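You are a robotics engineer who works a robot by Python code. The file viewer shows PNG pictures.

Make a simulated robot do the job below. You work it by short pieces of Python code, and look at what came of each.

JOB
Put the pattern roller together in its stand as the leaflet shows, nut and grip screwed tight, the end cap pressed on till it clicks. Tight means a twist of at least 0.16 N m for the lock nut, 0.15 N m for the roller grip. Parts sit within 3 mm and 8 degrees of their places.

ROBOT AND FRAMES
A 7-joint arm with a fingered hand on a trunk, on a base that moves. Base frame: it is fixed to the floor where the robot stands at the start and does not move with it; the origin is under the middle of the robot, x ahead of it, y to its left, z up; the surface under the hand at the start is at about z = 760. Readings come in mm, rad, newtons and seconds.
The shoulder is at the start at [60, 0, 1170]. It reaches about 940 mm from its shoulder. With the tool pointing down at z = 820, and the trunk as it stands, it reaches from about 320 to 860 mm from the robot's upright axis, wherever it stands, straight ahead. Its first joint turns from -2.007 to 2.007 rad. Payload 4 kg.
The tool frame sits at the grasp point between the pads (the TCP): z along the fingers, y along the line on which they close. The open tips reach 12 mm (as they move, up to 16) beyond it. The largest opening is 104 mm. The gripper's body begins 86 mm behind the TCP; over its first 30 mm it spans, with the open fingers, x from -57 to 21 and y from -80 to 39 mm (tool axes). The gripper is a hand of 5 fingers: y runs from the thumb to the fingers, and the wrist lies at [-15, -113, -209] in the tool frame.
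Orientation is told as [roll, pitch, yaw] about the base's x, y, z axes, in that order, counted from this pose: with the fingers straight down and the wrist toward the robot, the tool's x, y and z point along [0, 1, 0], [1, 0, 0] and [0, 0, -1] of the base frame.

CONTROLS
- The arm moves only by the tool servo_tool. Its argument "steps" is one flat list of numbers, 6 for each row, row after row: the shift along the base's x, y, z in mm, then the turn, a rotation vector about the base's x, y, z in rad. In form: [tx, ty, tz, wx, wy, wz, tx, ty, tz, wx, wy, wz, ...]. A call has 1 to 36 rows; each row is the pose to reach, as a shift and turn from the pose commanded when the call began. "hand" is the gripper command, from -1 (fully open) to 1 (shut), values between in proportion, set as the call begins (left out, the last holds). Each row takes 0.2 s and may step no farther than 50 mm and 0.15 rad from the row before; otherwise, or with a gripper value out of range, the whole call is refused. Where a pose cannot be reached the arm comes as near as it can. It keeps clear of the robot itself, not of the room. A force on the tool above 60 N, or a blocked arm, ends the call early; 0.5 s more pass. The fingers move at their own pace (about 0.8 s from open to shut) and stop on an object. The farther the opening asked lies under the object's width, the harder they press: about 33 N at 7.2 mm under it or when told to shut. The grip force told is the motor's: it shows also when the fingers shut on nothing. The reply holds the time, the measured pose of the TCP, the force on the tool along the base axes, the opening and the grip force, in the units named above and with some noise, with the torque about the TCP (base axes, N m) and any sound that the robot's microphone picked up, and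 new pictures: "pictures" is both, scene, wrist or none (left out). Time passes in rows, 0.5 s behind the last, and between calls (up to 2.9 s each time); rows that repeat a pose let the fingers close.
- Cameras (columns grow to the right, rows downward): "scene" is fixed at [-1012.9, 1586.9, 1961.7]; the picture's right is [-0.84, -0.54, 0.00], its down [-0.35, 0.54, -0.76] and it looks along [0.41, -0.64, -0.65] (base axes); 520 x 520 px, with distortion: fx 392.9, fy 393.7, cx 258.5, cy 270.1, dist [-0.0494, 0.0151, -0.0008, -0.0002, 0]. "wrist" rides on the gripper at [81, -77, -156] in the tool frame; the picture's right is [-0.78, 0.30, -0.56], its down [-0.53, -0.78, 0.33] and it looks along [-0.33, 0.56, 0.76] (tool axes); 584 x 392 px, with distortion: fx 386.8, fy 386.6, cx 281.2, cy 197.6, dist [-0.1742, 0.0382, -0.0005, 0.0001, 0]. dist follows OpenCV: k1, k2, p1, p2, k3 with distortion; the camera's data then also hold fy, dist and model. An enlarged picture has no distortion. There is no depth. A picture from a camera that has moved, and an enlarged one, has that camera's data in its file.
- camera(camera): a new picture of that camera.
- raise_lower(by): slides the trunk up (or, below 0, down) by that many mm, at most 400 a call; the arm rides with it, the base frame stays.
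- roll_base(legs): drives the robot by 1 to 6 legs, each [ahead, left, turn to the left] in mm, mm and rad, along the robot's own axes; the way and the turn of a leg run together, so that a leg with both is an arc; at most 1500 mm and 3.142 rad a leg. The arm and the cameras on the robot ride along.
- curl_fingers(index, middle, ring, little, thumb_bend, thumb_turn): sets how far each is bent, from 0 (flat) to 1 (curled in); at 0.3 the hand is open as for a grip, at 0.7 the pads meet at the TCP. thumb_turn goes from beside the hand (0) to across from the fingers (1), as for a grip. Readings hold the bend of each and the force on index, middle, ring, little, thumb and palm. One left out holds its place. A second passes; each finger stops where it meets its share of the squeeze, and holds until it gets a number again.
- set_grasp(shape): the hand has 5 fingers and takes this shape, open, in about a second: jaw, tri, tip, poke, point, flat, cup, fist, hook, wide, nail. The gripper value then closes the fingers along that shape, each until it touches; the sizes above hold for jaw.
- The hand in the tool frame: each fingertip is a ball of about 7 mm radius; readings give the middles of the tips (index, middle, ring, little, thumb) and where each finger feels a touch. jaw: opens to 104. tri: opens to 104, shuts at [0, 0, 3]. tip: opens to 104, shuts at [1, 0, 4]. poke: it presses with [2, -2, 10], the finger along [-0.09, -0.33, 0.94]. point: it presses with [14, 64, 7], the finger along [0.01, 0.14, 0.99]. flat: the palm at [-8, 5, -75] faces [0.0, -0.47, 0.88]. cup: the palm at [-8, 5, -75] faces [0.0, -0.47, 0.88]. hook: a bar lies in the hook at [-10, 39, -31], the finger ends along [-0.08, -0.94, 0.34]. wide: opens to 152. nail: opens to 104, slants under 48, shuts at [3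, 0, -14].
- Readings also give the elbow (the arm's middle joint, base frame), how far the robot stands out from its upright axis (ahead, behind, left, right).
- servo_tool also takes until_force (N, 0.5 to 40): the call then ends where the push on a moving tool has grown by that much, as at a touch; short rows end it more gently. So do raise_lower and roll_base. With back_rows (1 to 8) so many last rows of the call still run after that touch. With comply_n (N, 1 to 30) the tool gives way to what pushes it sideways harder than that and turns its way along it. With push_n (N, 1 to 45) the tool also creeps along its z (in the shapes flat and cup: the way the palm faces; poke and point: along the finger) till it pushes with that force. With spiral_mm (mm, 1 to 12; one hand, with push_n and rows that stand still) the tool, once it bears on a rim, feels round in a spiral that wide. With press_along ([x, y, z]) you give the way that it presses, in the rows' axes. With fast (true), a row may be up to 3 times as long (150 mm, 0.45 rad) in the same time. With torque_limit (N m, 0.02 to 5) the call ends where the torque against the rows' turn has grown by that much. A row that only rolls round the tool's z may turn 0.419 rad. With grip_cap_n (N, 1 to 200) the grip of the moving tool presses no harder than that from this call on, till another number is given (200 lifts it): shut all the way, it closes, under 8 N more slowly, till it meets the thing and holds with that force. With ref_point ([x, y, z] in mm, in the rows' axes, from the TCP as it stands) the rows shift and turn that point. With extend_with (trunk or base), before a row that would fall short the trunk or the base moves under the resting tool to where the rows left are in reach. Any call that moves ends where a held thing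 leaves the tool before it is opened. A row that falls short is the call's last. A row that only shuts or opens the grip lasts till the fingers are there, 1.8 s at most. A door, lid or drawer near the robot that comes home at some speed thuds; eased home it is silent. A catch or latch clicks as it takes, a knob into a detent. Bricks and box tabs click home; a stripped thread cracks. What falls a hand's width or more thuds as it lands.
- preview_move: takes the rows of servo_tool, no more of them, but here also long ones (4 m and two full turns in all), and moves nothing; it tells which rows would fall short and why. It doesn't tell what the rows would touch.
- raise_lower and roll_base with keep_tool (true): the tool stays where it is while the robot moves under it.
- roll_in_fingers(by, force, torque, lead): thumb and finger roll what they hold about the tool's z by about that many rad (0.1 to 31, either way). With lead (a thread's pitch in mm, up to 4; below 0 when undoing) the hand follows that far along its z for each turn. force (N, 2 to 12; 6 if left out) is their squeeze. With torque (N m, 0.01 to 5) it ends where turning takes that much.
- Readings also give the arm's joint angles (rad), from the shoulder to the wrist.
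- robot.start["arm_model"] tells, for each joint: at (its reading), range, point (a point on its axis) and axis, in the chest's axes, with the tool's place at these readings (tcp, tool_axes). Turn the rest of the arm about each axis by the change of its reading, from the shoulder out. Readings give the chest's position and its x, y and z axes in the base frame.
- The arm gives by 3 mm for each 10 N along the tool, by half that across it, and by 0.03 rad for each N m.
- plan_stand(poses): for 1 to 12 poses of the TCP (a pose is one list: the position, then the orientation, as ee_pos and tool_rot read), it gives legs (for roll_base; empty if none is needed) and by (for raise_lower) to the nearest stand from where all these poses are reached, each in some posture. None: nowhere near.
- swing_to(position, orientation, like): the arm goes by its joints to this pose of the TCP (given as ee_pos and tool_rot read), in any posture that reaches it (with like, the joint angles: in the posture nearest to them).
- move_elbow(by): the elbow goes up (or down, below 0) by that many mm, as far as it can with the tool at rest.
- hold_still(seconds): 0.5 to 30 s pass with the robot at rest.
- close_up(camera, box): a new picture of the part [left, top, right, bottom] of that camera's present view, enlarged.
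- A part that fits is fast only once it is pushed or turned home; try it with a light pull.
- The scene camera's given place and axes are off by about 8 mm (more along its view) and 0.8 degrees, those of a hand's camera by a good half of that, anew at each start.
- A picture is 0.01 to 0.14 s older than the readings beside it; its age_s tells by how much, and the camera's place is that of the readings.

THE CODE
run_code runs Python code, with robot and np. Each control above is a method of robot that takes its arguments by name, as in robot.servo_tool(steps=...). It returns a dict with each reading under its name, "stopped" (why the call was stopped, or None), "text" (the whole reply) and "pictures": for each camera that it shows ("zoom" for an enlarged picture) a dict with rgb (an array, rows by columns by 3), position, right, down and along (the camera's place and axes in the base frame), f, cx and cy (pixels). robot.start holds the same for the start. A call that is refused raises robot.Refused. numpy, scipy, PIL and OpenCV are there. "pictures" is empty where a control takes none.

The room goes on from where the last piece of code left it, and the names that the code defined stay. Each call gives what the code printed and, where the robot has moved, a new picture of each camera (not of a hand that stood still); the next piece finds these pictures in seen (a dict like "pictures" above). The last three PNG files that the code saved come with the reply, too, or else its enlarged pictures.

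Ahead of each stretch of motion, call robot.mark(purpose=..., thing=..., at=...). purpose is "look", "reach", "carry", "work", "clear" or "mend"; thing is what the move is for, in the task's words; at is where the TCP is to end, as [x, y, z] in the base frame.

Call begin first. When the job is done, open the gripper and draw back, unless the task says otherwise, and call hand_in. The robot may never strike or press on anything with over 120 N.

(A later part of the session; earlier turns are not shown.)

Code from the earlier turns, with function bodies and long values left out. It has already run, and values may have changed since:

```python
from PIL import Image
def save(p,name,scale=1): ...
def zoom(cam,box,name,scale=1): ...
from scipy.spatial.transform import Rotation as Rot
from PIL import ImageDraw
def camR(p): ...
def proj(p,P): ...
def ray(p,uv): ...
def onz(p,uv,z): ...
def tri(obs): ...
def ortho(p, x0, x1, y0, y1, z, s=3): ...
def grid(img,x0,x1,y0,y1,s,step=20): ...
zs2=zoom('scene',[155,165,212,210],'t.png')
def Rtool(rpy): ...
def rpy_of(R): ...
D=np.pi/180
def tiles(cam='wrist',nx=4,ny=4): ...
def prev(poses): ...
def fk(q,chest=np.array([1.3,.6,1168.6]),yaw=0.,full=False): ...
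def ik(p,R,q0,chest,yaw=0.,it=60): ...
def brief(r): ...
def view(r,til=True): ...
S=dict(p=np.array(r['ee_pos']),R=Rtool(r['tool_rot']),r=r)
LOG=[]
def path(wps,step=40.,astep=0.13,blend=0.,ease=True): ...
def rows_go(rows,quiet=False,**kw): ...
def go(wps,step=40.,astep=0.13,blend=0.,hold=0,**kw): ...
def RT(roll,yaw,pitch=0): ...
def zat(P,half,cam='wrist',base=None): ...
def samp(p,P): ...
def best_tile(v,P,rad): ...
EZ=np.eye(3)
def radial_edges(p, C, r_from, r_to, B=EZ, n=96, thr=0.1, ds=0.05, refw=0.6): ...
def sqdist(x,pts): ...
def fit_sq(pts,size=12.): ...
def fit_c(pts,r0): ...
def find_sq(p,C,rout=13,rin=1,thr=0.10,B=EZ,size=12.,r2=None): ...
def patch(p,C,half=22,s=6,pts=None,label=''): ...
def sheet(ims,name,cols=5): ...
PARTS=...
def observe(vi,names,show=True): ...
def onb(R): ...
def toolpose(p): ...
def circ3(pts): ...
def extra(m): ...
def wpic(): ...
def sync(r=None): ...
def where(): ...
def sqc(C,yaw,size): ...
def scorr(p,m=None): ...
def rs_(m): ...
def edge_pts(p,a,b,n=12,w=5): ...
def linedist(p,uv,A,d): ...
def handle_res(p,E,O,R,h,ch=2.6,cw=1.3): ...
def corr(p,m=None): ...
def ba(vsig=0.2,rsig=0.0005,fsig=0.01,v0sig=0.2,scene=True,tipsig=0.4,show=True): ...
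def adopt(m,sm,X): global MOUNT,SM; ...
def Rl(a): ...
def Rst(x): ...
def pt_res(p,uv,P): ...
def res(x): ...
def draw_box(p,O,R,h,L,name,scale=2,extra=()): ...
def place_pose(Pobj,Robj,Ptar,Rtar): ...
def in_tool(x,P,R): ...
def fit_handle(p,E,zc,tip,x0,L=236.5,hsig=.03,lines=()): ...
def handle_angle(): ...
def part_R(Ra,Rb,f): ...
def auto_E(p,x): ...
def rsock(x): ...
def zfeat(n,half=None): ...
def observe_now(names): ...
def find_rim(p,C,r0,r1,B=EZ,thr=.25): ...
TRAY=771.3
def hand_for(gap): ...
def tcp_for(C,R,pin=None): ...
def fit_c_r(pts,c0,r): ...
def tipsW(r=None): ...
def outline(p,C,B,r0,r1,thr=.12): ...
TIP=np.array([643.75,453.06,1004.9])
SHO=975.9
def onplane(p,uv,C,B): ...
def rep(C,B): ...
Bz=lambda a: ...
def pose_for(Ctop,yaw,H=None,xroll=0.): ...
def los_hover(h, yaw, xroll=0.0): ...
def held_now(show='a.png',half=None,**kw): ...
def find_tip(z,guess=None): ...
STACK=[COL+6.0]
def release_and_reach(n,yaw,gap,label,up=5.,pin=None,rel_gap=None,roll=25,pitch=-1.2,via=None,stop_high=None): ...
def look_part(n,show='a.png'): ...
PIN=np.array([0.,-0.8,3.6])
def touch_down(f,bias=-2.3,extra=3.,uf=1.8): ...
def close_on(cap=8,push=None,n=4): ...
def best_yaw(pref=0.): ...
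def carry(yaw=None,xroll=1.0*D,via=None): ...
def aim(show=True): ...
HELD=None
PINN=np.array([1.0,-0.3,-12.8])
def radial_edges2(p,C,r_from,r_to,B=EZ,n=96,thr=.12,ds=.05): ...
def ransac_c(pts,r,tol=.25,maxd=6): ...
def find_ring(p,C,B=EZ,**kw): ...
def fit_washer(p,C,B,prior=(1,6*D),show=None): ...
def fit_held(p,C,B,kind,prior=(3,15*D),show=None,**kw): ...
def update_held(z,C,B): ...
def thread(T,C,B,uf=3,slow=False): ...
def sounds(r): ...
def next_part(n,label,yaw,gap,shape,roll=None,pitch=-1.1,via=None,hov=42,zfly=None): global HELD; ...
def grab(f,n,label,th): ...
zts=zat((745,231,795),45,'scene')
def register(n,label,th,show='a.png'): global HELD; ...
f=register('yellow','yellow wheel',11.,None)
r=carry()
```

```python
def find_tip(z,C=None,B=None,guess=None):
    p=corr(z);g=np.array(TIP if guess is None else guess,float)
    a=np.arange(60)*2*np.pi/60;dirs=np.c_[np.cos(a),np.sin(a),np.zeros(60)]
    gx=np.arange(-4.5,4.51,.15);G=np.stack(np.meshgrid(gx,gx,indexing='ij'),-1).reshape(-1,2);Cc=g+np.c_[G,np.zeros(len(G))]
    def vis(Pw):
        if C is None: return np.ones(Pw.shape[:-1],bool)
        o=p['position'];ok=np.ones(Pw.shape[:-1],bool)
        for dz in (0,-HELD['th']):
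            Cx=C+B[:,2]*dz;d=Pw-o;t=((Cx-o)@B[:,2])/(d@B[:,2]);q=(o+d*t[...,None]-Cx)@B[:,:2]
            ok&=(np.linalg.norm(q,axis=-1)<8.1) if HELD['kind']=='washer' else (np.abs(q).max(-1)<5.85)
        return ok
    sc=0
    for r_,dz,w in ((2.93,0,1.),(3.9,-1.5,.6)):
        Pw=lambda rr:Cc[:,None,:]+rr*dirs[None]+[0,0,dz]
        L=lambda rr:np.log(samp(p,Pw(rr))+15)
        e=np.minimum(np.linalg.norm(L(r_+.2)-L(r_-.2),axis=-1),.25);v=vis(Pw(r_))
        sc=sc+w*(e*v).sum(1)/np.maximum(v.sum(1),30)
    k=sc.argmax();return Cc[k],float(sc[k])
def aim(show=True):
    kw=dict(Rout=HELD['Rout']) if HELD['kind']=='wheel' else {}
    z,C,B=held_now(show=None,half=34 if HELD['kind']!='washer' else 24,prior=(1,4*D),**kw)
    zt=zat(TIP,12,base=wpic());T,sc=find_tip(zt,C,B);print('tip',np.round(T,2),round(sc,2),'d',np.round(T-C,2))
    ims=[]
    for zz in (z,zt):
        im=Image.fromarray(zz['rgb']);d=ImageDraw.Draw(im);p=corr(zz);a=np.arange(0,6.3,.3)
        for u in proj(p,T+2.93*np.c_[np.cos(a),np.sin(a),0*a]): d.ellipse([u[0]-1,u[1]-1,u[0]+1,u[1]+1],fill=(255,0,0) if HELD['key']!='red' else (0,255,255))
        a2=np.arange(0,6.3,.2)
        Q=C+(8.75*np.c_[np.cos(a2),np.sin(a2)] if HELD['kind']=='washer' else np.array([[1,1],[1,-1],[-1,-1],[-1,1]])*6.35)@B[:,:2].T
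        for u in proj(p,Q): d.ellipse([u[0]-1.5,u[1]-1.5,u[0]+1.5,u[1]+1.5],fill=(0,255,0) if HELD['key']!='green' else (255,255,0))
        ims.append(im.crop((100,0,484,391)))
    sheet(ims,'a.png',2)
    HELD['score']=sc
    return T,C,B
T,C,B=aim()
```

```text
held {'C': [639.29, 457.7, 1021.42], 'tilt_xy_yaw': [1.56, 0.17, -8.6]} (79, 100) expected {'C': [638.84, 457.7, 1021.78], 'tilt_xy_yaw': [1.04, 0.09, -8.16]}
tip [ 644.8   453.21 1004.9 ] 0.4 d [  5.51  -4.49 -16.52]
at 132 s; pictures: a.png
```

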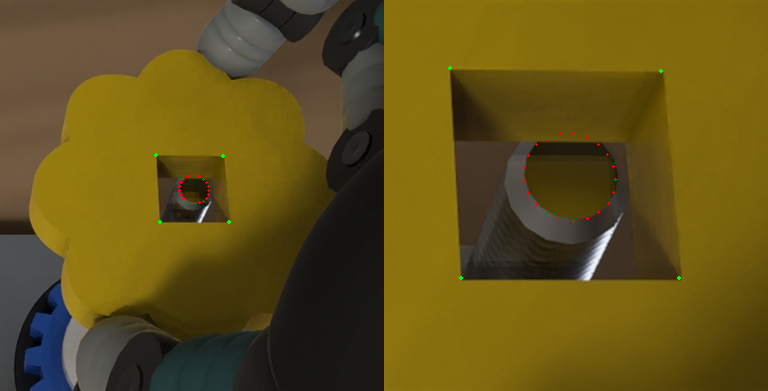

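```python
ok=thread(T,C,B);print(ok)
def hand_pts(shape,gap):
    g=gap/2+7
    if shape=='nail': idx=[((8,35,-72),10),((5,g+26,-44),8.5),((3,g+14,-23),8),((1,g,-12),7)];th=[((1,-g,-14),7),((3,-g-21,-20),9.5),((3,-g-15,-52),11),((3,-35,-100),17)]
    else: idx=[((8,35,-72),10),((6,g+6,-36),8.5),((3,g+3,-13),7.5),((0,g,4),7)];th=[((0,-g,3),7),((3,-g-6,-18),9),((3,-g-3,-53),11),((3,-35,-100),17)]
    ch=[idx,th,[((-9,37,-72),10),((-9,26,-30),9),((-9,3,-29),8.5),((-9,-4,-47),7)],[((-27,35,-74),10),((-27,25,-35),9),((-26,3,-37),8.5),((-25,-7,-55),7)],[((-44,28,-80),10),((-41,20,-47),8.5),((-38,0,-47),8)],[((-15,-50,-135),42),((-15,-113,-209),45)]]
    for x in (-42,-18,6): ch.append([((x,28,-78),15),((x,-45,-120),17)])
    P=[];Rr=[]
    for c in ch:
        for (a,ra),(b,rb) in zip(c[:-1],c[1:]):
            for t in np.linspace(0,1,7): P.append(np.array(a)*(1-t)+np.array(b)*t);Rr.append(ra*(1-t)+rb*t)
    return np.array(P),np.array(Rr)
GONE={'blk1','blue','w3','yellow'}
PARTS['grip']=np.array([725.5,70.5,836.]);PARTS['cap']=np.array([803,207,789.]);PARTS['nut']=np.array([*onz(scorr(zs2),np.array((621,258))/2-.25,786)[:2],786.])
def obstacles(skip):
    O=[]
    for n,P in PARTS.items():
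        if n in GONE or n==skip or n=='socket': continue
        O.append((n,P[:2],{'grip':13,'cap':13.5,'nut':15}.get(n,18 if n[0]=='w' else 32 if n[:3]=='blk' else 29),P[2]))
    for x in (772,790,808): O+=[('block',np.array([x,129.]),16,780),('block',np.array([x+4,-14.]),12,786)]
    for x in range(540,900,20): O.append(('bluetray',np.array([x,-232.]),10,795))
    return O
def clearance(n,yaw,shape,gap,roll=None,z=None):
    R=RT(roll if roll is not None else (30 if shape=='nail' else 25),yaw,-1.1);P=tcp_for([*PARTS[n][:2],z or TRAY+8.3],R,PINN if shape=='nail' else PIN);Q,Rr=hand_pts(shape,gap);Q=P+Q@R.T
    best=(99,'')
    for nm,c,rad,top in obstacles(n):
        dh=np.linalg.norm(Q[:,:2]-c,axis=1)-rad;dz=Q[:,2]-top;d=np.where((dh>0)&(dz>0),np.hypot(dh,dz),np.maximum(dh,dz))-Rr
        best=min(best,(round(float(d.min()),1),nm))
    return best
for n in ('w1','w2','w4','w5','w6'):
    print(n,[(y,)+clearance(n,y,'nail',46) for y in (-90,-75,-60,-45,-30,-15,0,15,30)])
```

```text
A None [-0.5, 0.4, -0.1] top 975.8 seat 886.9 49.3 [7.8, 0.0, 0.1, 0.1, 7.8, 0.0]
B None [-0.1, 0.5, -0.6] top 886.8 49.3 [7.9, 0.0, 0.0, 0.1, 7.9, 0.1]
True
w1 [(-90, -11.4, 'grip'), (-75, -14.3, 'grip'), (-60, -7.7, 'grip'), (-45, -14.8, 'grip'), (-30, -22.7, 'grip'), (-15, -18.4, 'grip'), (0, -12.9, 'grip'), (15, -7.4, 'grip'), (30, -7.5, 'grip')]
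w2 [(-90, -7.3, 'teal'), (-75, -7.3, 'teal'), (-60, -5.7, 'teal'), (-45, -0.7, 'blk2'), (-30, -0.7, 'blk2'), (-15, 2.0, 'blk2'), (0, -6.7, 'grip'), (15, -18.3, 'grip'), (30, -16.5, 'grip')]
w4 [(-90, -18.6, 'grip'), (-75, -18.5, 'grip'), (-60, -12.3, 'grip'), (-45, -8.6, 'block'), (-30, -6.6, 'block'), (-15, -4.3, 'block'), (0, -9.7, 'block'), (15, -9.7, 'block'), (30, -8.5, 'block')]
w5 [(-90, -2.3, 'purple'), (-75, -2.0, 'purple'), (-60, -1.4, 'purple'), (-45, 0.4, 'purple'), (-30, 2.0, 'green'), (-15, -2.0, 'green'), (0, -2.0, 'green'), (15, -5.7, 'purple'), (30, -5.9, 'purple')]
w6 [(-90, 19.7, 'red'), (-75, 18.0, 'red'), (-60, 21.1, 'red'), (-45, 18.1, 'red'), (-30, 9.1, 'red'), (-15, 5.6, 'red'), (0, 9.7, 'red'), (15, 13.9, 'blk2'), (30, 16.8, 'blk2')]
at 137 s; pictures: scene, wrist
```

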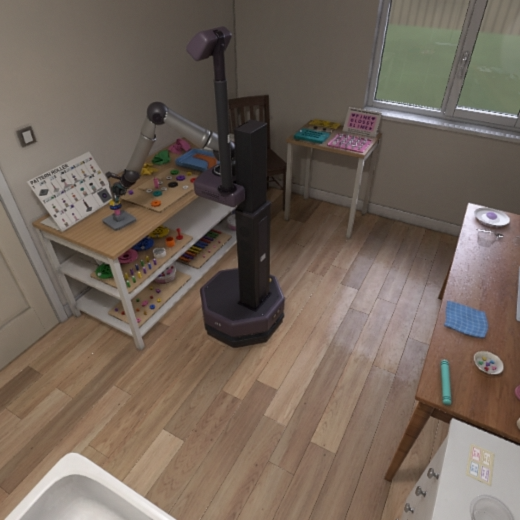

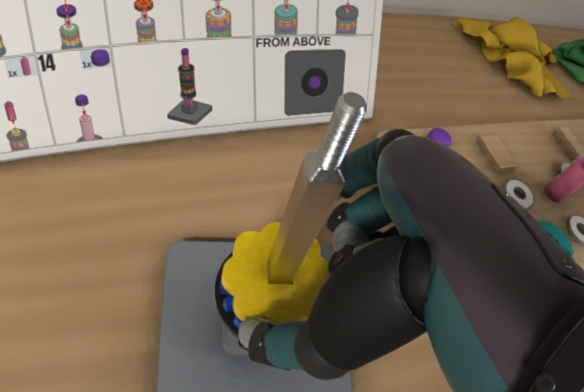

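```python
G0=set(GONE)
for gone,cands in (({'w6','red'},['w2','w5']),({'w6','red','w2','green'},['w5','w4']),({'w6','red','w2','green','w5','purple'},['w4','w1']),({'w6','red','w2','green','w5','purple','w4','orange'},['w1'])):
    GONE=G0|gone
    for n in cands:
        for sh,gap,roll in (('nail',43,30),('nail',43,24),('tip',44,25)):
            res_=sorted([(clearance(n,y,sh,gap,roll),y) for y in range(-120,70,5)],reverse=True)[:4];print(sorted(gone)[-1],n,sh,roll,[(y,)+c for c,y in res_])
GONE=G0|{'w6'}
print('red',[(y,clearance('red',y,'tip',66)) for y in (0,-26,-51)]);GONE|={'red','w2'}
print('green',[(y,clearance('green',y,'tip',66)) for y in (22,-8,-38,-68)]);GONE|={'green','w5'}
print('purple',[(y,clearance('purple',y,'tip',66)) for y in (5,-10,-25,-40)]);GONE|={'purple','w4','w1','orange'}
print('teal',[(y,clearance('teal',y,'tip',66)) for y in (19,4,-11,-26,-41)]);GONE|={'teal'}
print('blk2',[(y,clearance('blk2',y,'tip',72)) for y in (30,15,0,-15,-30)])
GONE=set(G0)
```

```text
w6 w2 nail 30 [(-120, 3.0, 'teal'), (-15, 2.0, 'blk2'), (-10, 0.9, 'grip'), (-20, 0.9, 'blk2')]
w6 w2 nail 24 [(-20, 4.5, 'blk2'), (-120, 3.9, 'teal'), (-25, 3.5, 'blk2'), (-15, 3.4, 'grip')]
w6 w2 tip 25 [(-35, 16.9, 'teal'), (-30, 15.7, 'grip'), (-40, 14.6, 'teal'), (-25, 13.4, 'grip')]
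w6 w5 nail 30 [(-35, 3.5, 'green'), (-40, 2.3, 'purple'), (-30, 2.0, 'green'), (-45, 0.4, 'purple')]
w6 w5 nail 24 [(-40, 7.0, 'green'), (-45, 5.6, 'purple'), (-35, 5.2, 'green'), (-50, 5.0, 'purple')]
w6 w5 tip 25 [(-45, 18.0, 'green'), (-50, 17.4, 'purple'), (-55, 16.7, 'purple'), (-40, 16.1, 'green')]
w6 w5 nail 30 [(-20, 12.0, 'blk2'), (-15, 11.9, 'purple'), (-25, 10.4, 'blk2'), (-30, 8.6, 'purple')]
w6 w5 nail 24 [(-15, 13.2, 'purple'), (-20, 11.7, 'blk2'), (-25, 10.2, 'blk2'), (-10, 9.5, 'purple')]
w6 w5 tip 25 [(-25, 23.6, 'purple'), (-30, 22.5, 'purple'), (-20, 21.3, 'purple'), (-35, 20.7, 'purple')]
w6 w4 nail 30 [(-25, -3.7, 'block'), (-20, -4.0, 'block'), (65, -4.2, 'block'), (-15, -4.3, 'block')]
w6 w4 nail 24 [(65, 1.1, 'block'), (60, 0.5, 'block'), (55, -1.7, 'block'), (-20, -2.3, 'block')]
w6 w4 tip 25 [(65, 13.1, 'block'), (60, 11.8, 'block'), (55, 11.1, 'block'), (50, 10.7, 'block')]
w6 w4 nail 30 [(-25, -3.7, 'block'), (-20, -4.0, 'block'), (65, -4.2, 'block'), (-15, -4.3, 'block')]
w6 w4 nail 24 [(65, 1.1, 'block'), (60, 0.5, 'block'), (55, -1.7, 'block'), (-20, -2.3, 'block')]
w6 w4 tip 25 [(65, 13.1, 'block'), (60, 11.8, 'block'), (55, 11.1, 'block'), (50, 10.7, 'block')]
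w6 w1 nail 30 [(-100, -3.9, 'teal'), (25, -4.8, 'grip'), (-105, -5.1, 'teal'), (-110, -5.8, 'teal')]
w6 w1 nail 24 [(30, -1.3, 'teal'), (-105, -1.5, 'teal'), (-110, -2.1, 'teal'), (-115, -2.1, 'teal')]
w6 w1 tip 25 [(-110, 12.6, 'teal'), (-115, 12.6, 'teal'), (-120, 12.6, 'teal'), (-105, 11.3, 'grip')]
w6 w1 nail 30 [(-100, -3.9, 'teal'), (25, -4.8, 'grip'), (-105, -5.1, 'teal'), (-110, -5.8, 'teal')]
w6 w1 nail 24 [(30, -1.3, 'teal'), (-105, -1.5, 'teal'), (-110, -2.1, 'teal'), (-115, -2.1, 'teal')]
w6 w1 tip 25 [(-110, 12.6, 'teal'), (-115, 12.6, 'teal'), (-120, 12.6, 'teal'), (-105, 11.3, 'grip')]
red [(0, (25.0, 'purple')), (-26, (31.1, 'nut')), (-51, (38.0, 'bluetray'))]
green [(22, (25.0, 'bluetray')), (-8, (16.0, 'bluetray')), (-38, (17.9, 'bluetray')), (-68, (17.6, 'w5'))]
purple [(5, (16.7, 'nut')), (-10, (14.8, 'nut')), (-25, (13.2, 'nut')), (-40, (10.2, 'nut'))]
teal [(19, (-13.1, 'grip')), (4, (4.1, 'grip')), (-11, (17.6, 'grip')), (-26, (19.7, 'grip')), (-41, (21.6, 'grip'))]
blk2 [(30, (43.2, 'grip')), (15, (50.8, 'block')), (0, (49.5, 'block')), (-15, (52.6, 'block')), (-30, (59.2, 'block'))]
at 137 s; pictures: none, as the robot has not moved
```

```python
f=next_part('w6','washer',-8,44,'tip')
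f=grab(f,'w6','washer',6.)
def lift_check(scene=True):
    robot.mark(purpose='carry',thing=HELD['n'],at=list(S['p']+[0,0,16]))
    r=rows_go([[0,0,z_,0,0,0] for z_ in (4,10,16)],quiet=True);print(r['stopped'],r['finger_gap'],r['finger forces'],r['fingertips'][0],r['fingertips'][4],r.get('touch'))
    if scene: z=zat(S['p']+[0,0,5],45,'scene');save(z,'c.png',1.5)
    return r
if f is not None:
    r=lift_check();z,C,B=held_now('a.png',prior=(2.5,8*D))
```

```text
w6 [569.8 -24.  777.8] moved [ 0.8 -1.2] yaw 0.0 n 179 tips [611.6 -31.7 826.2] [529.5 -20.  825.4] off [ -0.8   1.8 -48. ]
None [-0.4, 0.2, 0.9] 42.2 [0.0, 0.1, 0.1, 0.1, 0.0, 0.0] [1.04, 1.246, 0.466, 1.758, -1.382, -0.311, 0.752] []
w6 [569.3 -22.7 777.8] moved [0.3 0.2] yaw 0.0 n 174 tips [598.9 -25.8 782.1] [540.  -18.4 782.3] off [-0.1 -0.5 -4.4]
touch [-0.7, -0.8, 0.5] [0.0, 0.0, 0.0, 0.1, 0.4, 0.0] [598.3 -25.7 781.3] [539.4 -18.2 781.5]
gap 26.3 [3.9, 0.0, 0.0, 0.1, 3.6, 0.0] [1.4, 1.5, 4.9] [1.1, 17.3, 3.4] [1.0, -15.6, 2.3] [[-1.1, 16.1, 9.1], None, None, None, [-3.9, -16.2, 9.0]]
w6 [569.9 -24.8 777.8] moved [ 0.9 -1.9] yaw 0.0 n 104 tips [586.7 -25.3 783.3] [554.  -21.4 783.7] off [-0.4 -1.4 -5.7]
dz 0.5 (141, 223)
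in tool [-2.4  0.2  6.9]
stopped in row 3: the held thing left the tool; the commanded pose is now the measured one 14.5 [0.1, 0.1, 0.1, 0.0, 0.0, 0.0] [-0.2, 14.0, 3.9] [0.1, -13.9, 3.2] None
held {'C': [568.51, -25.33, 777.93], 'tilt_xy_yaw': [-1.48, 0.83, 0.02]} (113, 219) expected {'C': [568.54, -24.75, 790.58], 'tilt_xy_yaw': [-0.17, 0.06, 0.05]}
at 151 s; pictures: scene, wrist, c.png, a.png
```

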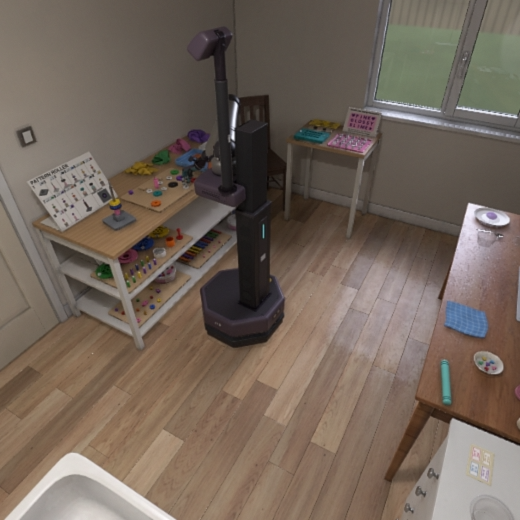

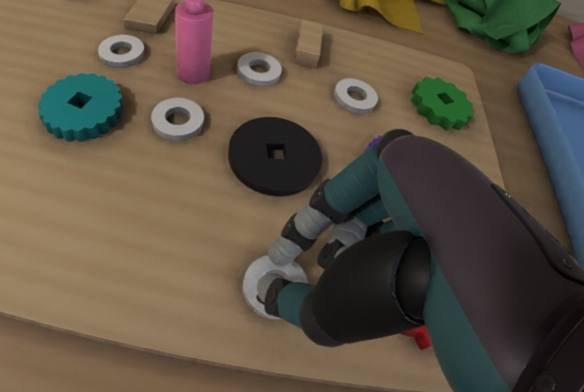

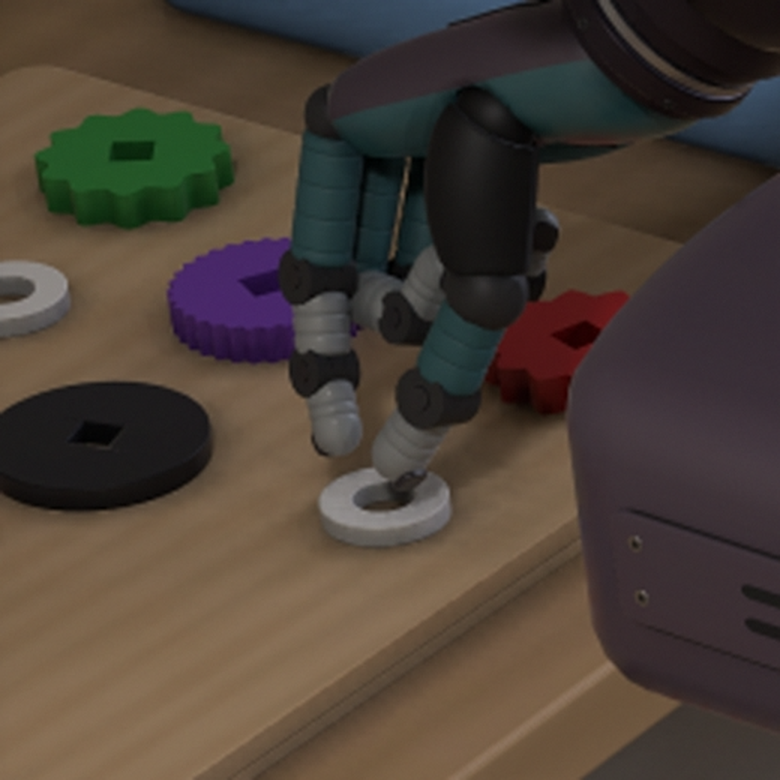

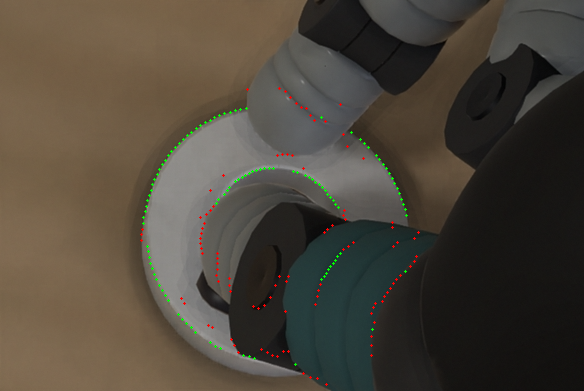

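```python
def descend_to(n,R,pin,gap,shape,C=None):
    Pg=tcp_for([*(PARTS[n] if C is None else C)[:2],TRAY+8.3],R,pin)
    sync();wps=[(Pg+[0,0,27],R,13)] if S['p'][2]>Pg[2]+24 else []
    r=go(wps+[(Pg+[0,0,6],R,10)],astep=.06,blend=1,hand=hand_for(gap),quiet=True)
    print(r['stopped'],r['force'],r['finger_gap'],r['finger forces'],r['joint angles'],sounds(r));return look_part(n)
HELD=None
robot.mark(purpose='mend',thing='washer',at=[569,-24,769])
S['r']=robot.set_grasp(shape='nail')
PARTS['w6']=np.array([568.6,-24.8,777.6])
f=descend_to('w6',RT(30,-8,-1.1),PINN,45,'nail')
f=grab(f,'w6','washer',6.)
if f is not None:
    r=lift_check(False);z,C,B=held_now('a.png',prior=(1.5,8*D))
```

```text
None [-0.1, -0.4, -0.4] 46.7 [0.0, 0.0, 0.1, 0.0, 0.0, 0.1] [1.065, 1.314, 0.464, 1.702, -1.573, -0.367, 0.946] []
w6 [568.9 -24.8 777.6] moved [0.3 0. ] yaw 0.0 n 148 tips [597.8 -30.3 786. ] [539.6 -23.4 788.5] off [ 0.2  2.1 -9.6]
touch [-0.3, 0.0, 0.2] [0.0, 0.0, 0.0, 0.0, 0.1, 0.0] [599.4 -25.8 781.5] [541.  -17.7 781. ]
gap 28.0 [6.7, 0.0, 0.0, 0.0, 7.1, 0.0] [-0.4, 0.3, 3.3] [2.6, 20.5, -14.1] [3.0, -23.1, -14.8] [[0.4, 16.3, -8.7], None, None, None, [-0.6, -17.6, -7.9]]
w6 [570.8 -23.4 777.6] moved [2.2 1.4] yaw 0.0 n 100 tips [591.7 -23.3 782.1] [548.6 -17.1 782.1] off [ 0.7 -3.3 -4.5]
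dz 0.6 (142, 225)
in tool [ -1.9  -0.4 -12.7]
None 27.3 [3.9, 0.0, 0.0, 0.1, 3.7, 0.1] [2.3, 20.1, -13.3] [1.1, -23.1, -14.5] [[-1.6, 15.9, -8.0], None, None, None, [-0.8, -18.0, -8.7]]
held {'C': [570.38, -23.87, 792.52], 'tilt_xy_yaw': [-1.11, 2.27, -0.07]} (127, 223) expected {'C': [570.54, -23.67, 793.08], 'tilt_xy_yaw': [-0.02, -0.12, -0.05]}
at 159 s; pictures: scene, wrist, a.png
```

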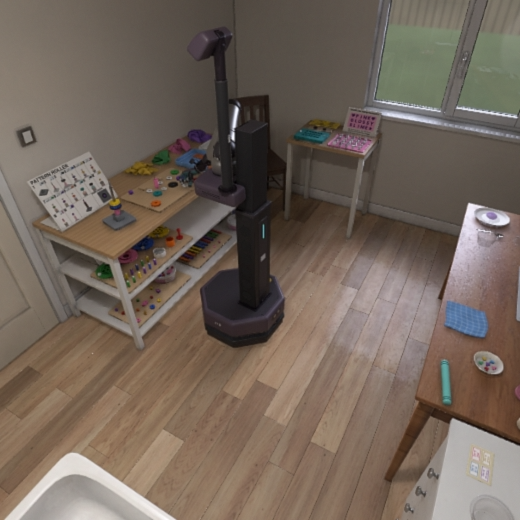

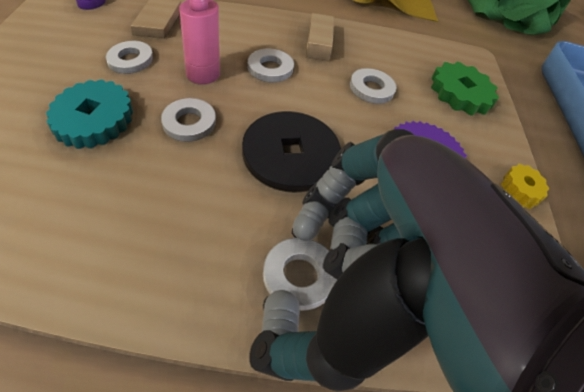

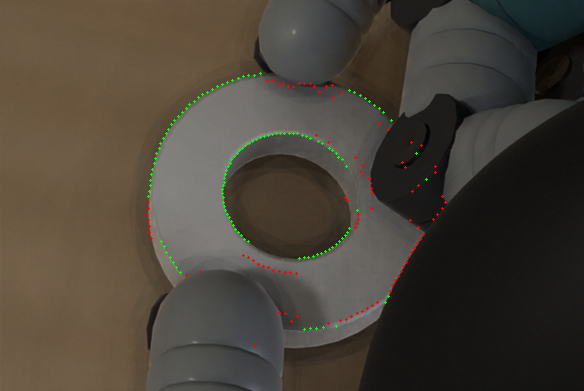

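```python
update_held(wpic(),C,B);GONE|={'w6'}
znut=zat(PARTS['nut'],18,base=wpic());save(znut,'b.png');zgr=zat(PARTS['grip']-[0,0,35],38,base=wpic())
r=carry(yaw=4*D,xroll=2.5*D)
if r: T,C,B=aim()
```

```text
None gap 27.5 [3.6, 0.0, 0.1, 0.0, 3.4, 0.1] [-0.389, 0.684, 0.143, 1.789, 0.136, -0.22, 0.572] [33.8 -3.1 -4.2] [[-2.1, 16.1, -8.4], None, None, None, [-0.8, -18.1, -7.5]]
held {'C': [635.68, 451.79, 1015.92], 'tilt_xy_yaw': [2.06, -0.62, 4.01]} (127, 228) expected {'C': [635.74, 451.93, 1015.93], 'tilt_xy_yaw': [1.93, -0.13, 4.02]}
tip [ 644.5   453.36 1004.9 ] 0.36 d [  8.82   1.57 -11.02]
at 164 s; pictures: scene, wrist, b.png, a.png
```

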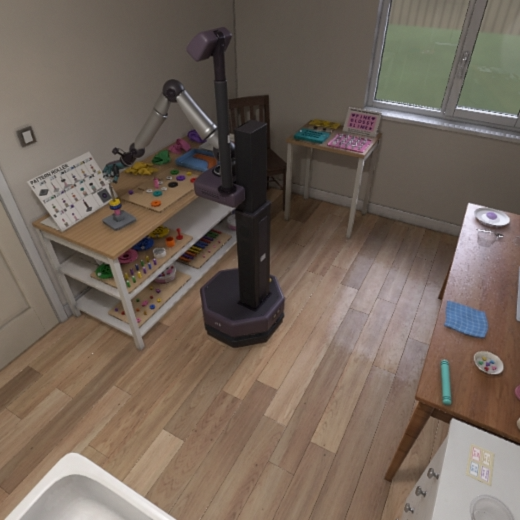

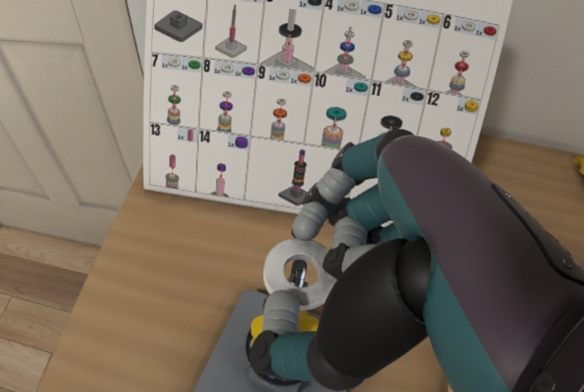

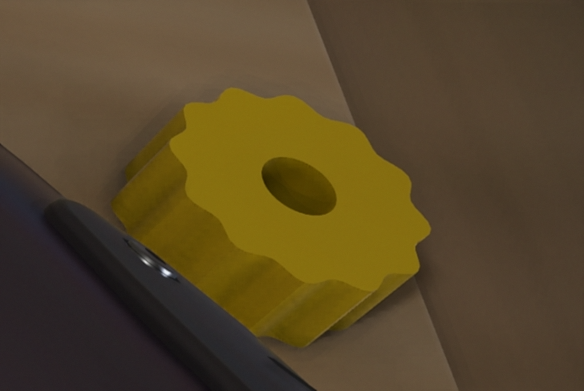

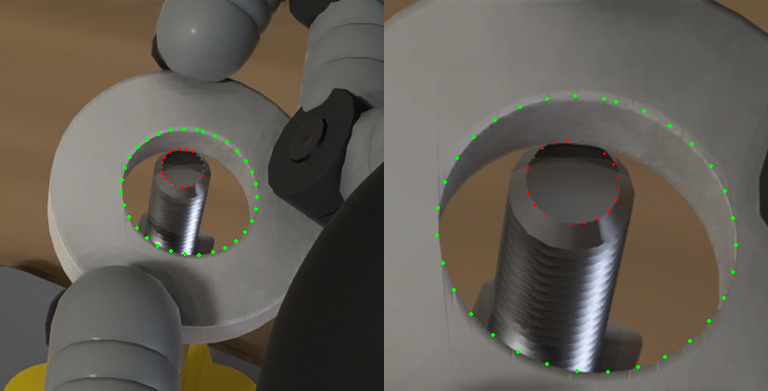

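```python
def thread(T,C,B,uf=3,slow=False):
    th=HELD['th'];dxy=(T-C)[:2];seat=STACK[-1]+th;w=HELD['kind']=='washer'
    dyaw=0. if w else (HELD['yaw']-Rot.from_matrix(B).as_euler('xyz')[2]+np.pi/4)%(np.pi/2)-np.pi/4
    if abs(dyaw)<.7*D: dyaw=0.
    zA=SHO+th-10      # underside 10 mm onto the square
    last=slow or zA-seat<22
    if last: zA=seat+1.0
    robot.mark(purpose='work',thing=HELD['n'],at=list(S['p']+[*dxy,seat-C[2]]))
    dz=C[2]-zA;n=int(np.ceil((dz-4)/4.8))
    rows=[[*(dxy*.7),-1.5,0,0,dyaw*.7],[*dxy,-4,0,0,dyaw]]+[[*dxy,-4-(dz-4)*k/n,0,0,dyaw] for k in range(1,n+1)]
    P0=toolpose(wpic())[0];r=rows_go(rows,until_force=uf,quiet=True);P1=toolpose(wpic())[0];ztop=C[2]+P1[2]-P0[2];err=(P1-P0)[:2]-dxy
    print('A',r['stopped'] and r['stopped'][:18],r['force'],'top',round(ztop,1),'seat',seat,'xy err',np.round(err,1),r['finger_gap'],r['finger forces'],sounds(r)[1 if r['stopped'] else 0:])
    if r['stopped'] and ztop>seat+3.5: return False
    if not last:
        fix=-err*.7 if np.linalg.norm(err)>1.5 else np.zeros(2)
        dz=ztop-(seat+(3 if w else 1.8));sync();r=go([(S['p']+[fix[0]-.4,fix[1]-.2,-dz+8],None,16),(S['p']+[fix[0]-.4,fix[1]-.2,-dz],None,7)],blend=1,quiet=True)
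        ztop=C[2]+toolpose(wpic())[0][2]-P0[2];print('B',r['stopped'],r['force'],'top',round(ztop,1),r['finger_gap'],r['finger forces'],sounds(r))
        if r['stopped']: return False
    STACK.append(seat);GONE.add(HELD['key']);return True
ok=thread(T,C,B);print(ok)
zts=zat((644,452,STACK[-1]+25),50,'scene');save(zts,'c.png')
print(tri([(corr(znut),(299,186)),(scorr(zs2),np.array((621,258))/2-.25)]))
```

```text
A None [0.1, 0.0, 0.2] top 972.3 seat 892.9 xy err [ 1.5 -0.6] 26.9 [2.9, 0.1, 0.1, 0.1, 2.8, 0.0] []
B None [0.2, 0.5, 0.7] top 896.8 27.1 [3.2, 0.0, 0.1, 0.0, 3.2, 0.1] []
True
(array([ 669.72065997, -175.30418867,  780.71623514]), [0.2325731521038314, 0.2325731521039404])
at 169 s; pictures: scene, wrist, c.png
```

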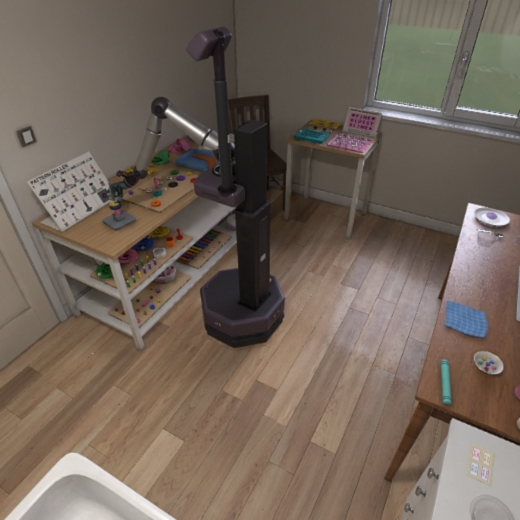

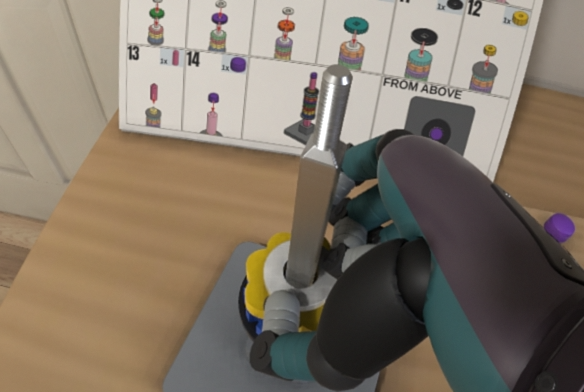

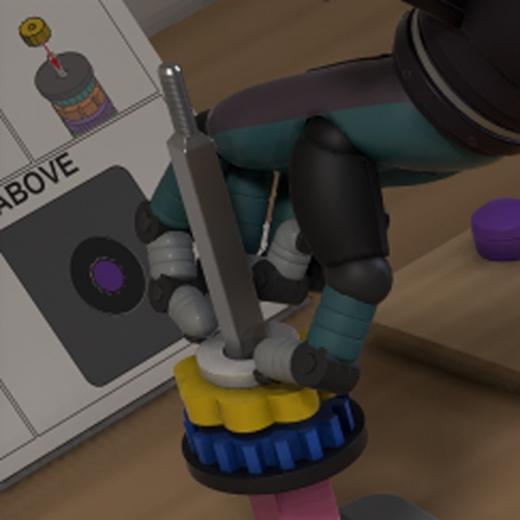

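```python
f=next_part('red','red wheel',-13,66,'tip') if False else next_part('red','red wheel',-26,66,'tip')
f=grab(f,'red','red wheel',11.)
zts=zat((644,452,STACK[-1]),50,'scene');save(zts,'c.png')
```

```text
red [ 578.1 -122.   782.5] moved [ 0.3 -0.3] yaw -14.8 n 96 tips [ 631.  -147.4  824.7] [526.7 -95.6 824. ] off [ -0.8  -0.5 -41.8]
None [0.0, -0.1, -1.0] 65.5 [0.0, 0.0, 0.0, 0.1, 0.0, 0.1] [0.901, 1.182, 0.171, 1.676, -1.129, -0.494, 0.918] []
red [ 578.2 -121.7  782.5] moved [ 0.4 -0. ] yaw -14.7 n 96 tips [ 614.5 -137.6  786.6] [ 542.2 -102.9  786.1] off [-0.2 -1.4 -3.9]
touch [-0.3, 0.0, 0.4] [0.1, 0.0, 0.0, 0.0, 0.5, 0.0] [ 614.1 -139.9  782.3] [ 541.8 -105.   782.1]
gap 49.9 [7.9, 0.0, 0.0, 0.1, 8.6, 0.0] [0.8, -0.3, 0.9] [-0.2, 30.7, 4.5] [0.8, -34.7, 3.9] [[0.8, 27.1, 3.7], None, None, None, [0.1, -29.9, 4.9]]
red [ 579.6 -122.9  782.5] moved [ 1.9 -1.2] yaw -13.9 n 96 tips [ 606.9 -136.8  781.8] [ 548.4 -107.6  781.4] off [ 2.  -0.7  0.9]
size 12.75 dz 0.4
in tool [ 1.1 -0.1  3.2]
at 181 s; pictures: scene, wrist, a.png, c.png
```

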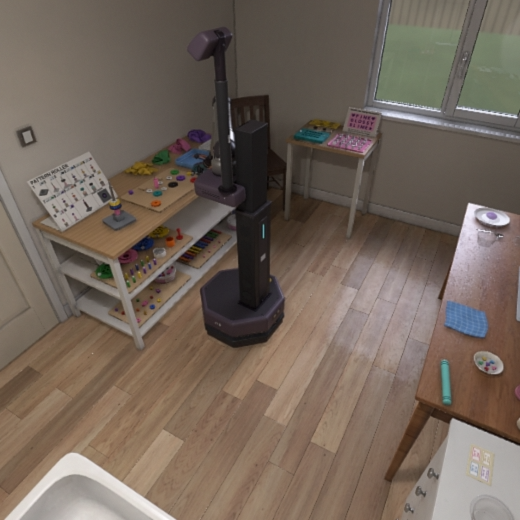

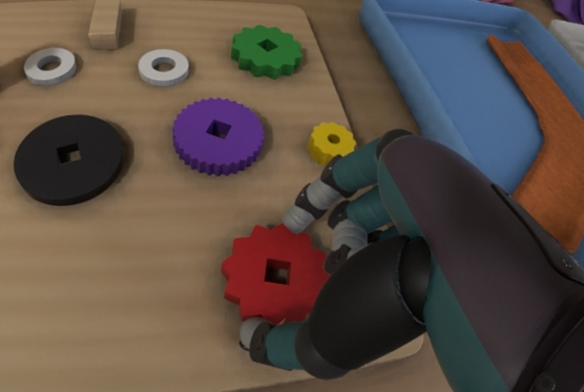

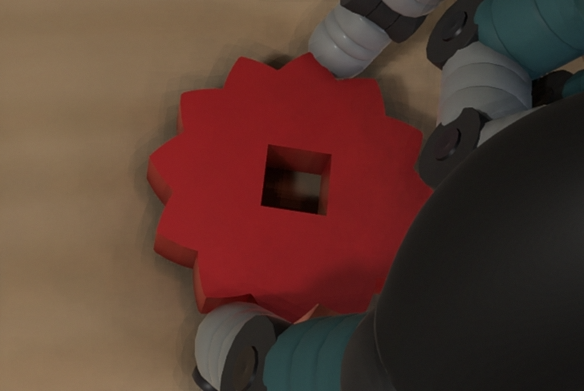

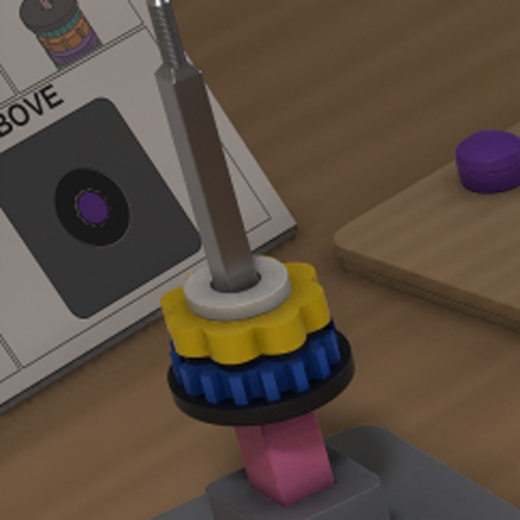

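```python
znut2=zat(PARTS['nut'],18,base=wpic());save(znut2,'b.png')
for n in ('purple','green','w5','w4','blk2'):
    z,ff=zfeat(n);print(n,ff and (np.round(ff['C']-PARTS[n],1),round(ff.get('yaw',0)/D,1),ff['n']))
r=carry()
if r: T,C,B=aim()
```

```text
purple (array([ 0.6, -1. ,  0. ]), np.float64(-25.8), 96)
green (array([ 1.6, -1.4,  0. ]), np.float64(37.2), 96)
w5 (array([ 1.1, -1. ,  0. ]), 0.0, 174)
w4 (array([ 1.2, -0.9,  0. ]), 0.0, 161)
blk2 (array([0.6, 0.2, 0. ]), np.float64(17.7), 89)
None gap 49.4 [7.4, 0.1, 0.0, 0.0, 7.4, 0.0] [-1.129, 0.754, -0.702, 1.723, 0.585, 0.11, 0.693] [ 25.9  -0.8 -20.3] [[1.1, 27.3, 3.9], None, None, None, [0.6, -28.6, 3.6]]
held {'C': [638.21, 454.65, 1019.65], 'tilt_xy_yaw': [0.56, -0.16, -8.31]} (96, 117) expected {'C': [638.09, 454.78, 1019.94], 'tilt_xy_yaw': [0.76, 0.22, -8.27]}
tip [ 643.3   453.66 1004.9 ] 0.38 d [  5.09  -0.99 -14.75]
at 187 s; pictures: scene, wrist, b.png, a.png
```

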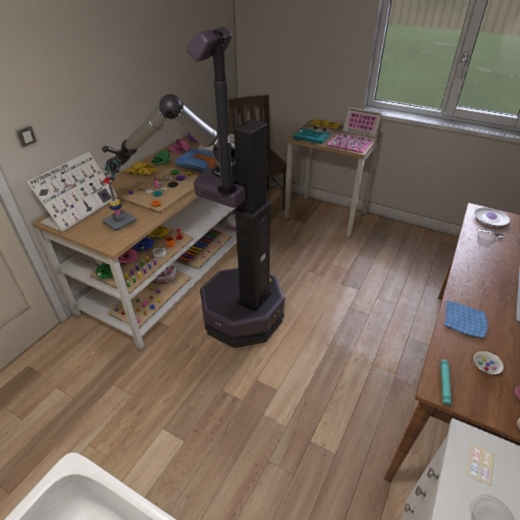

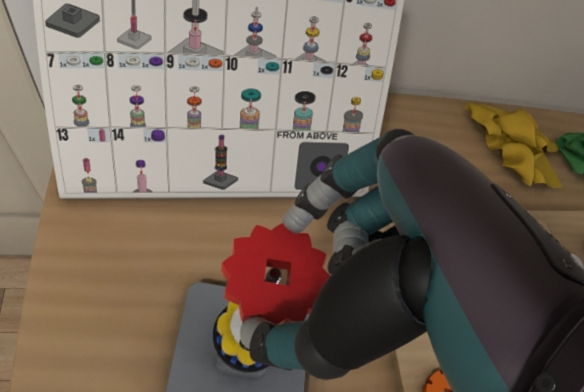

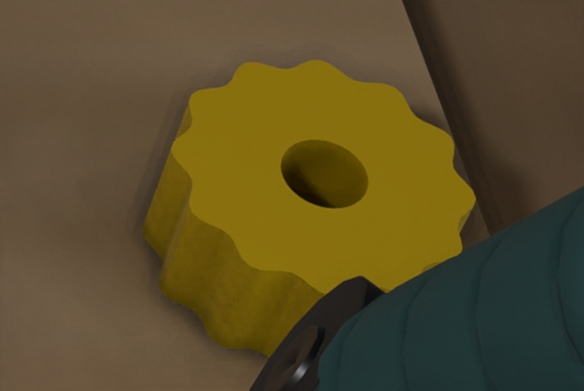

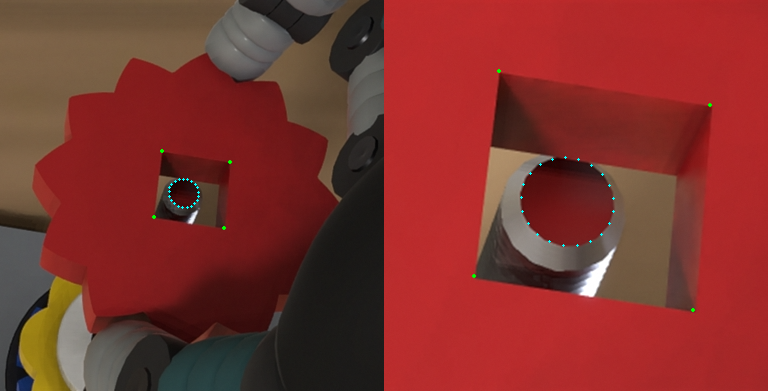

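```python
ok=thread(T,C,B);print(ok)
P_,e=tri([(corr(znut),(299,186)),(corr(znut2),(324.5,174)),(scorr(zs2),np.array((621,258))/2-.25)]);print('nut',P_,e)
def obstacles(skip):
    O=[]
    for n,P in PARTS.items():
        if n in GONE or n==skip or n=='socket': continue
        O.append((n,P[:2],{'grip':13,'cap':13.5,'nut':15}.get(n,18 if n[0]=='w' else 32 if n[:3]=='blk' else 29),P[2]))
    for t in np.linspace(0,1,9):
        for y in (119,129.5,140): O.append(('block1',np.array([767+42*t,y+1.5*t]),4.5,779.7))
        for y in (-6,-13,-20): O.append(('block2',np.array([774+42*t,y+1.5*t]),4.5,785))
    for x in range(540,900,20): O.append(('bluetray',np.array([x,-232.]),10,795))
    return O
G0=set(GONE)
for gone,cands,rolls in ((set(),['w2','w5'],(26,)),({'w2','green'},['w5','w4'],(24,)),({'w2','green','w5','purple'},['w4','w1'],(20,15)),({'w2','green','w5','purple','w4','orange'},['w1'],(15,10))):
    GONE=G0|gone
    for n in cands:
        for roll in rolls:
            res_=sorted([(clearance(n,y,'nail',43,roll),y) for y in range(-120,80,5)],reverse=True)[:5];print(len(gone),n,roll,[(y,)+c for c,y in res_])
GONE=set(G0)
```

```text
A None [0.4, -0.4, -0.7] top 978.9 seat 903.9 xy err [ 0.8 -0.7] 49.4 [7.5, 0.0, 0.0, 0.1, 7.5, 0.0] []
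B None [0.0, 0.2, 0.1] top 904.8 49.4 [7.5, 0.0, 0.1, 0.0, 7.5, 0.0] []
True
nut [ 668.84271807 -174.36429883  781.47073308] [0.2583830654566274, 0.11239450976258927, 0.2983974042920984]
0 w2 26 [(-15, 3.8, 'grip'), (-120, 3.7, 'teal'), (-20, 3.3, 'blk2'), (-25, 2.2, 'blk2'), (-30, 1.8, 'blk2')]
0 w5 26 [(75, 5.5, 'block2'), (-40, 5.3, 'purple'), (-35, 4.6, 'green'), (-45, 3.9, 'purple'), (-50, 3.3, 'purple')]
2 w5 24 [(-15, 13.2, 'purple'), (-20, 11.7, 'blk2'), (-25, 10.2, 'blk2'), (-10, 9.5, 'purple'), (-30, 9.4, 'blk2')]
2 w4 24 [(75, 4.9, 'block2'), (70, 2.9, 'block2'), (65, 2.0, 'block2'), (60, 0.7, 'block2'), (-20, -0.9, 'block2')]
4 w4 20 [(75, 7.9, 'block2'), (70, 6.1, 'block2'), (65, 4.5, 'block2'), (60, 2.7, 'block2'), (55, 1.0, 'block2')]
4 w4 15 [(75, 11.0, 'block2'), (70, 8.8, 'block2'), (65, 6.9, 'block2'), (60, 5.2, 'block2'), (55, 3.9, 'block2')]
4 w1 20 [(35, 1.2, 'grip'), (-110, 0.4, 'teal'), (-115, 0.3, 'teal'), (-120, 0.3, 'teal'), (-105, -1.6, 'grip')]
4 w1 15 [(40, 3.5, 'grip'), (-115, 3.2, 'teal'), (-120, 3.2, 'teal'), (35, 1.5, 'teal'), (-110, 0.6, 'grip')]
6 w1 15 [(40, 3.5, 'grip'), (-115, 3.2, 'teal'), (-120, 3.2, 'teal'), (35, 1.5, 'teal'), (-110, 0.6, 'grip')]
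6 w1 10 [(-120, 6.0, 'teal'), (45, 5.7, 'grip'), (40, 4.9, 'teal'), (-115, 2.7, 'grip'), (50, 2.6, 'grip')]
at 191 s; pictures: scene, wrist
```

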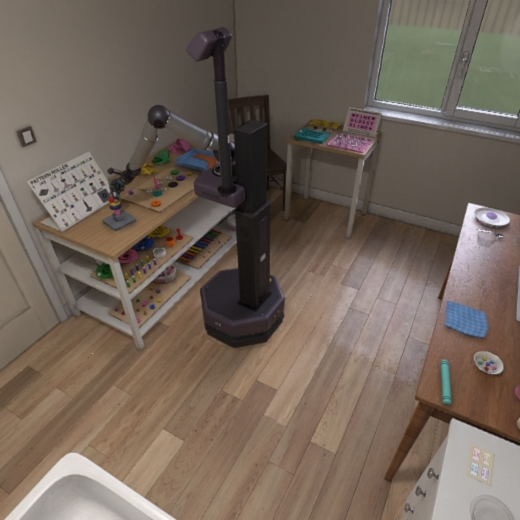

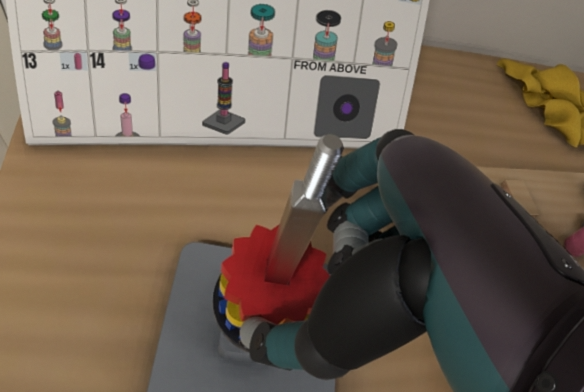

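```python
_rows_go=rows_go
def grip_clear(rows,gap=None):
    if 'grip' in GONE: return 99
    r=S['r'];sh=r['shape'];g=max(r['finger_gap'],gap or 0);Q,Rr=hand_pts('nail' if sh=='nail' and g<50 else 'tip',g);m=99
    rows=np.r_[np.zeros((1,6)),np.array(rows,float).reshape(-1,6)]
    for k in np.r_[rows,(rows[1:]+rows[:-1])/2]:
        R=Rot.from_rotvec(k[3:]).as_matrix()@S['R'];W=S['p']+k[:3]+Q@R.T
        dh=np.linalg.norm(W[:,:2]-PARTS['grip'][:2],axis=1)-13;dz=W[:,2]-836
        m=min(m,(np.where((dh>0)&(dz>0),np.hypot(dh,dz),np.maximum(dh,dz))-Rr).min())
    return m
GMIN=8
def rows_go(rows,quiet=False,**kw):
    c=grip_clear(rows)
    if c<GMIN: raise Exception('path passes %.1f mm from the pink grip'%c)
    return _rows_go(rows,quiet,**kw)
f=next_part('w5','washer',-40,44,'nail',roll=26)
f=grab(f,'w5','washer',6.)
if f is not None:
    r=lift_check(False);z,C,B=held_now('a.png',prior=(1.5,8*D))
zts=zat((644,452,STACK[-1]),50,'scene');save(zts,'c.png')
```

```text
w5 [745.  -63.1 777.2] moved [ 1.4 -1. ] yaw 0.0 n 174 tips [793.1 -93.5 824.1] [702.9 -19.3 822.7] off [ -3.1  -6.7 -46.2]
None [-0.2, 0.5, 0.3] 43.1 [0.0, 0.0, 0.0, 0.1, 0.1, 0.1] [0.45, 1.311, 0.089, 1.332, -0.389, -0.29, 0.808] []
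w5 [744.5 -62.4 777.2] moved [ 0.9 -0.3] yaw 0.0 n 125 tips [766.9 -81.2 786.2] [720.7 -43.6 785.2] off [ 0.7  0.1 -8.5]
touch [-0.3, -0.2, 1.1] [0.0, 0.1, 0.0, 0.0, 0.7, 0.0] [768.3 -81.2 781.5] [721.9 -44.5 780.5]
gap 28.2 [6.3, 0.0, 0.0, 0.0, 6.4, 0.1] [-0.4, -0.3, 2.5] [2.1, 20.9, -13.1] [3.0, -23.9, -15.2] [[-1.6, 16.1, -8.4], None, None, None, [1.3, -18.0, -8.9]]
w5 [746.9 -62.2 777.2] moved [ 3.3 -0.1] yaw 0.0 n 107 tips [763.1 -74.7 781.3] [728.8 -45.8 782.5] off [ 1.  -2.  -4.7]
dz 0.7 (139, 224)
in tool [ -0.    0.1 -10.9]
None 27.0 [3.6, 0.0, 0.0, 0.0, 3.6, 0.1] [2.9, 19.4, -13.0] [2.3, -23.8, -13.8] [[-2.2, 16.1, -6.7], None, None, None, [-2.2, -17.9, -7.2]]
held {'C': [745.11, -65.08, 790.1], 'tilt_xy_yaw': [-1.9, -1.93, -0.01]} (137, 229) expected {'C': [746.38, -64.11, 792.91], 'tilt_xy_yaw': [-0.06, 0.07, -0.05]}
at 206 s; pictures: scene, wrist, a.png, c.png
```

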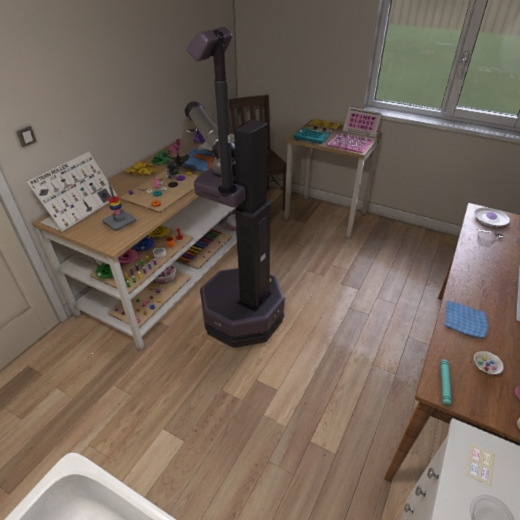

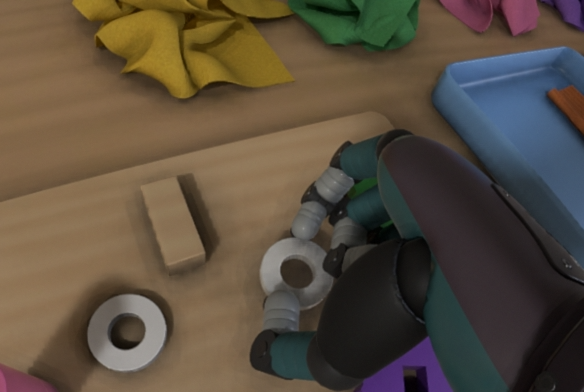

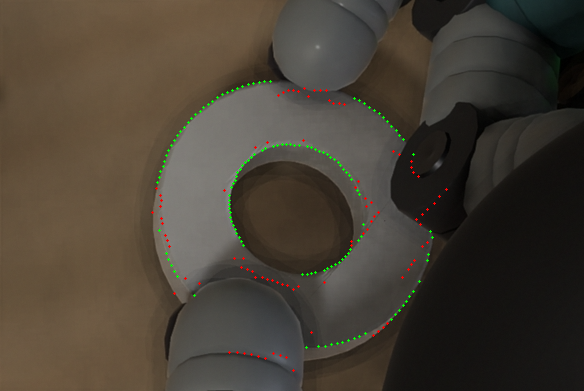

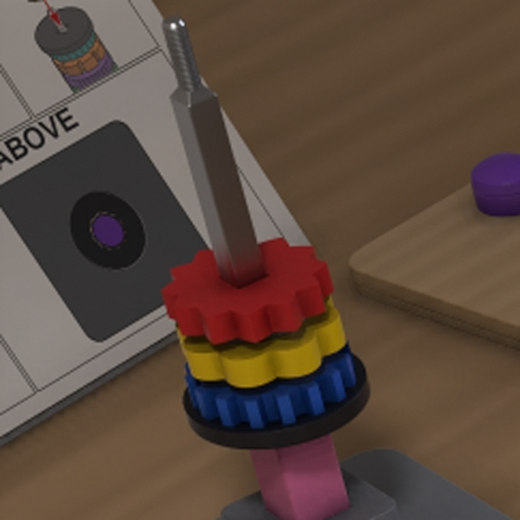

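```python
update_held(wpic(),C,B)
r=carry(yaw=33*D,xroll=4*D)
if r: T,C,B=aim()
```

```text
None gap 26.9 [3.4, 0.1, 0.0, 0.1, 3.4, 0.1] [-0.564, 0.668, -0.058, 1.712, 0.003, -0.019, 0.843] [30.1  1.9 -7.2] [[-2.3, 15.3, -6.7], None, None, None, [-1.8, -16.3, -6.6]]
held {'C': [641.36, 455.33, 1017.67], 'tilt_xy_yaw': [3.63, -1.35, 32.89]} (145, 226) expected {'C': [641.2, 455.25, 1017.37], 'tilt_xy_yaw': [3.4, -2.09, 32.84]}
tip [ 645.7   452.61 1004.9 ] 0.33 d [  4.34  -2.72 -12.77]
at 211 s; pictures: scene, wrist, a.png
```

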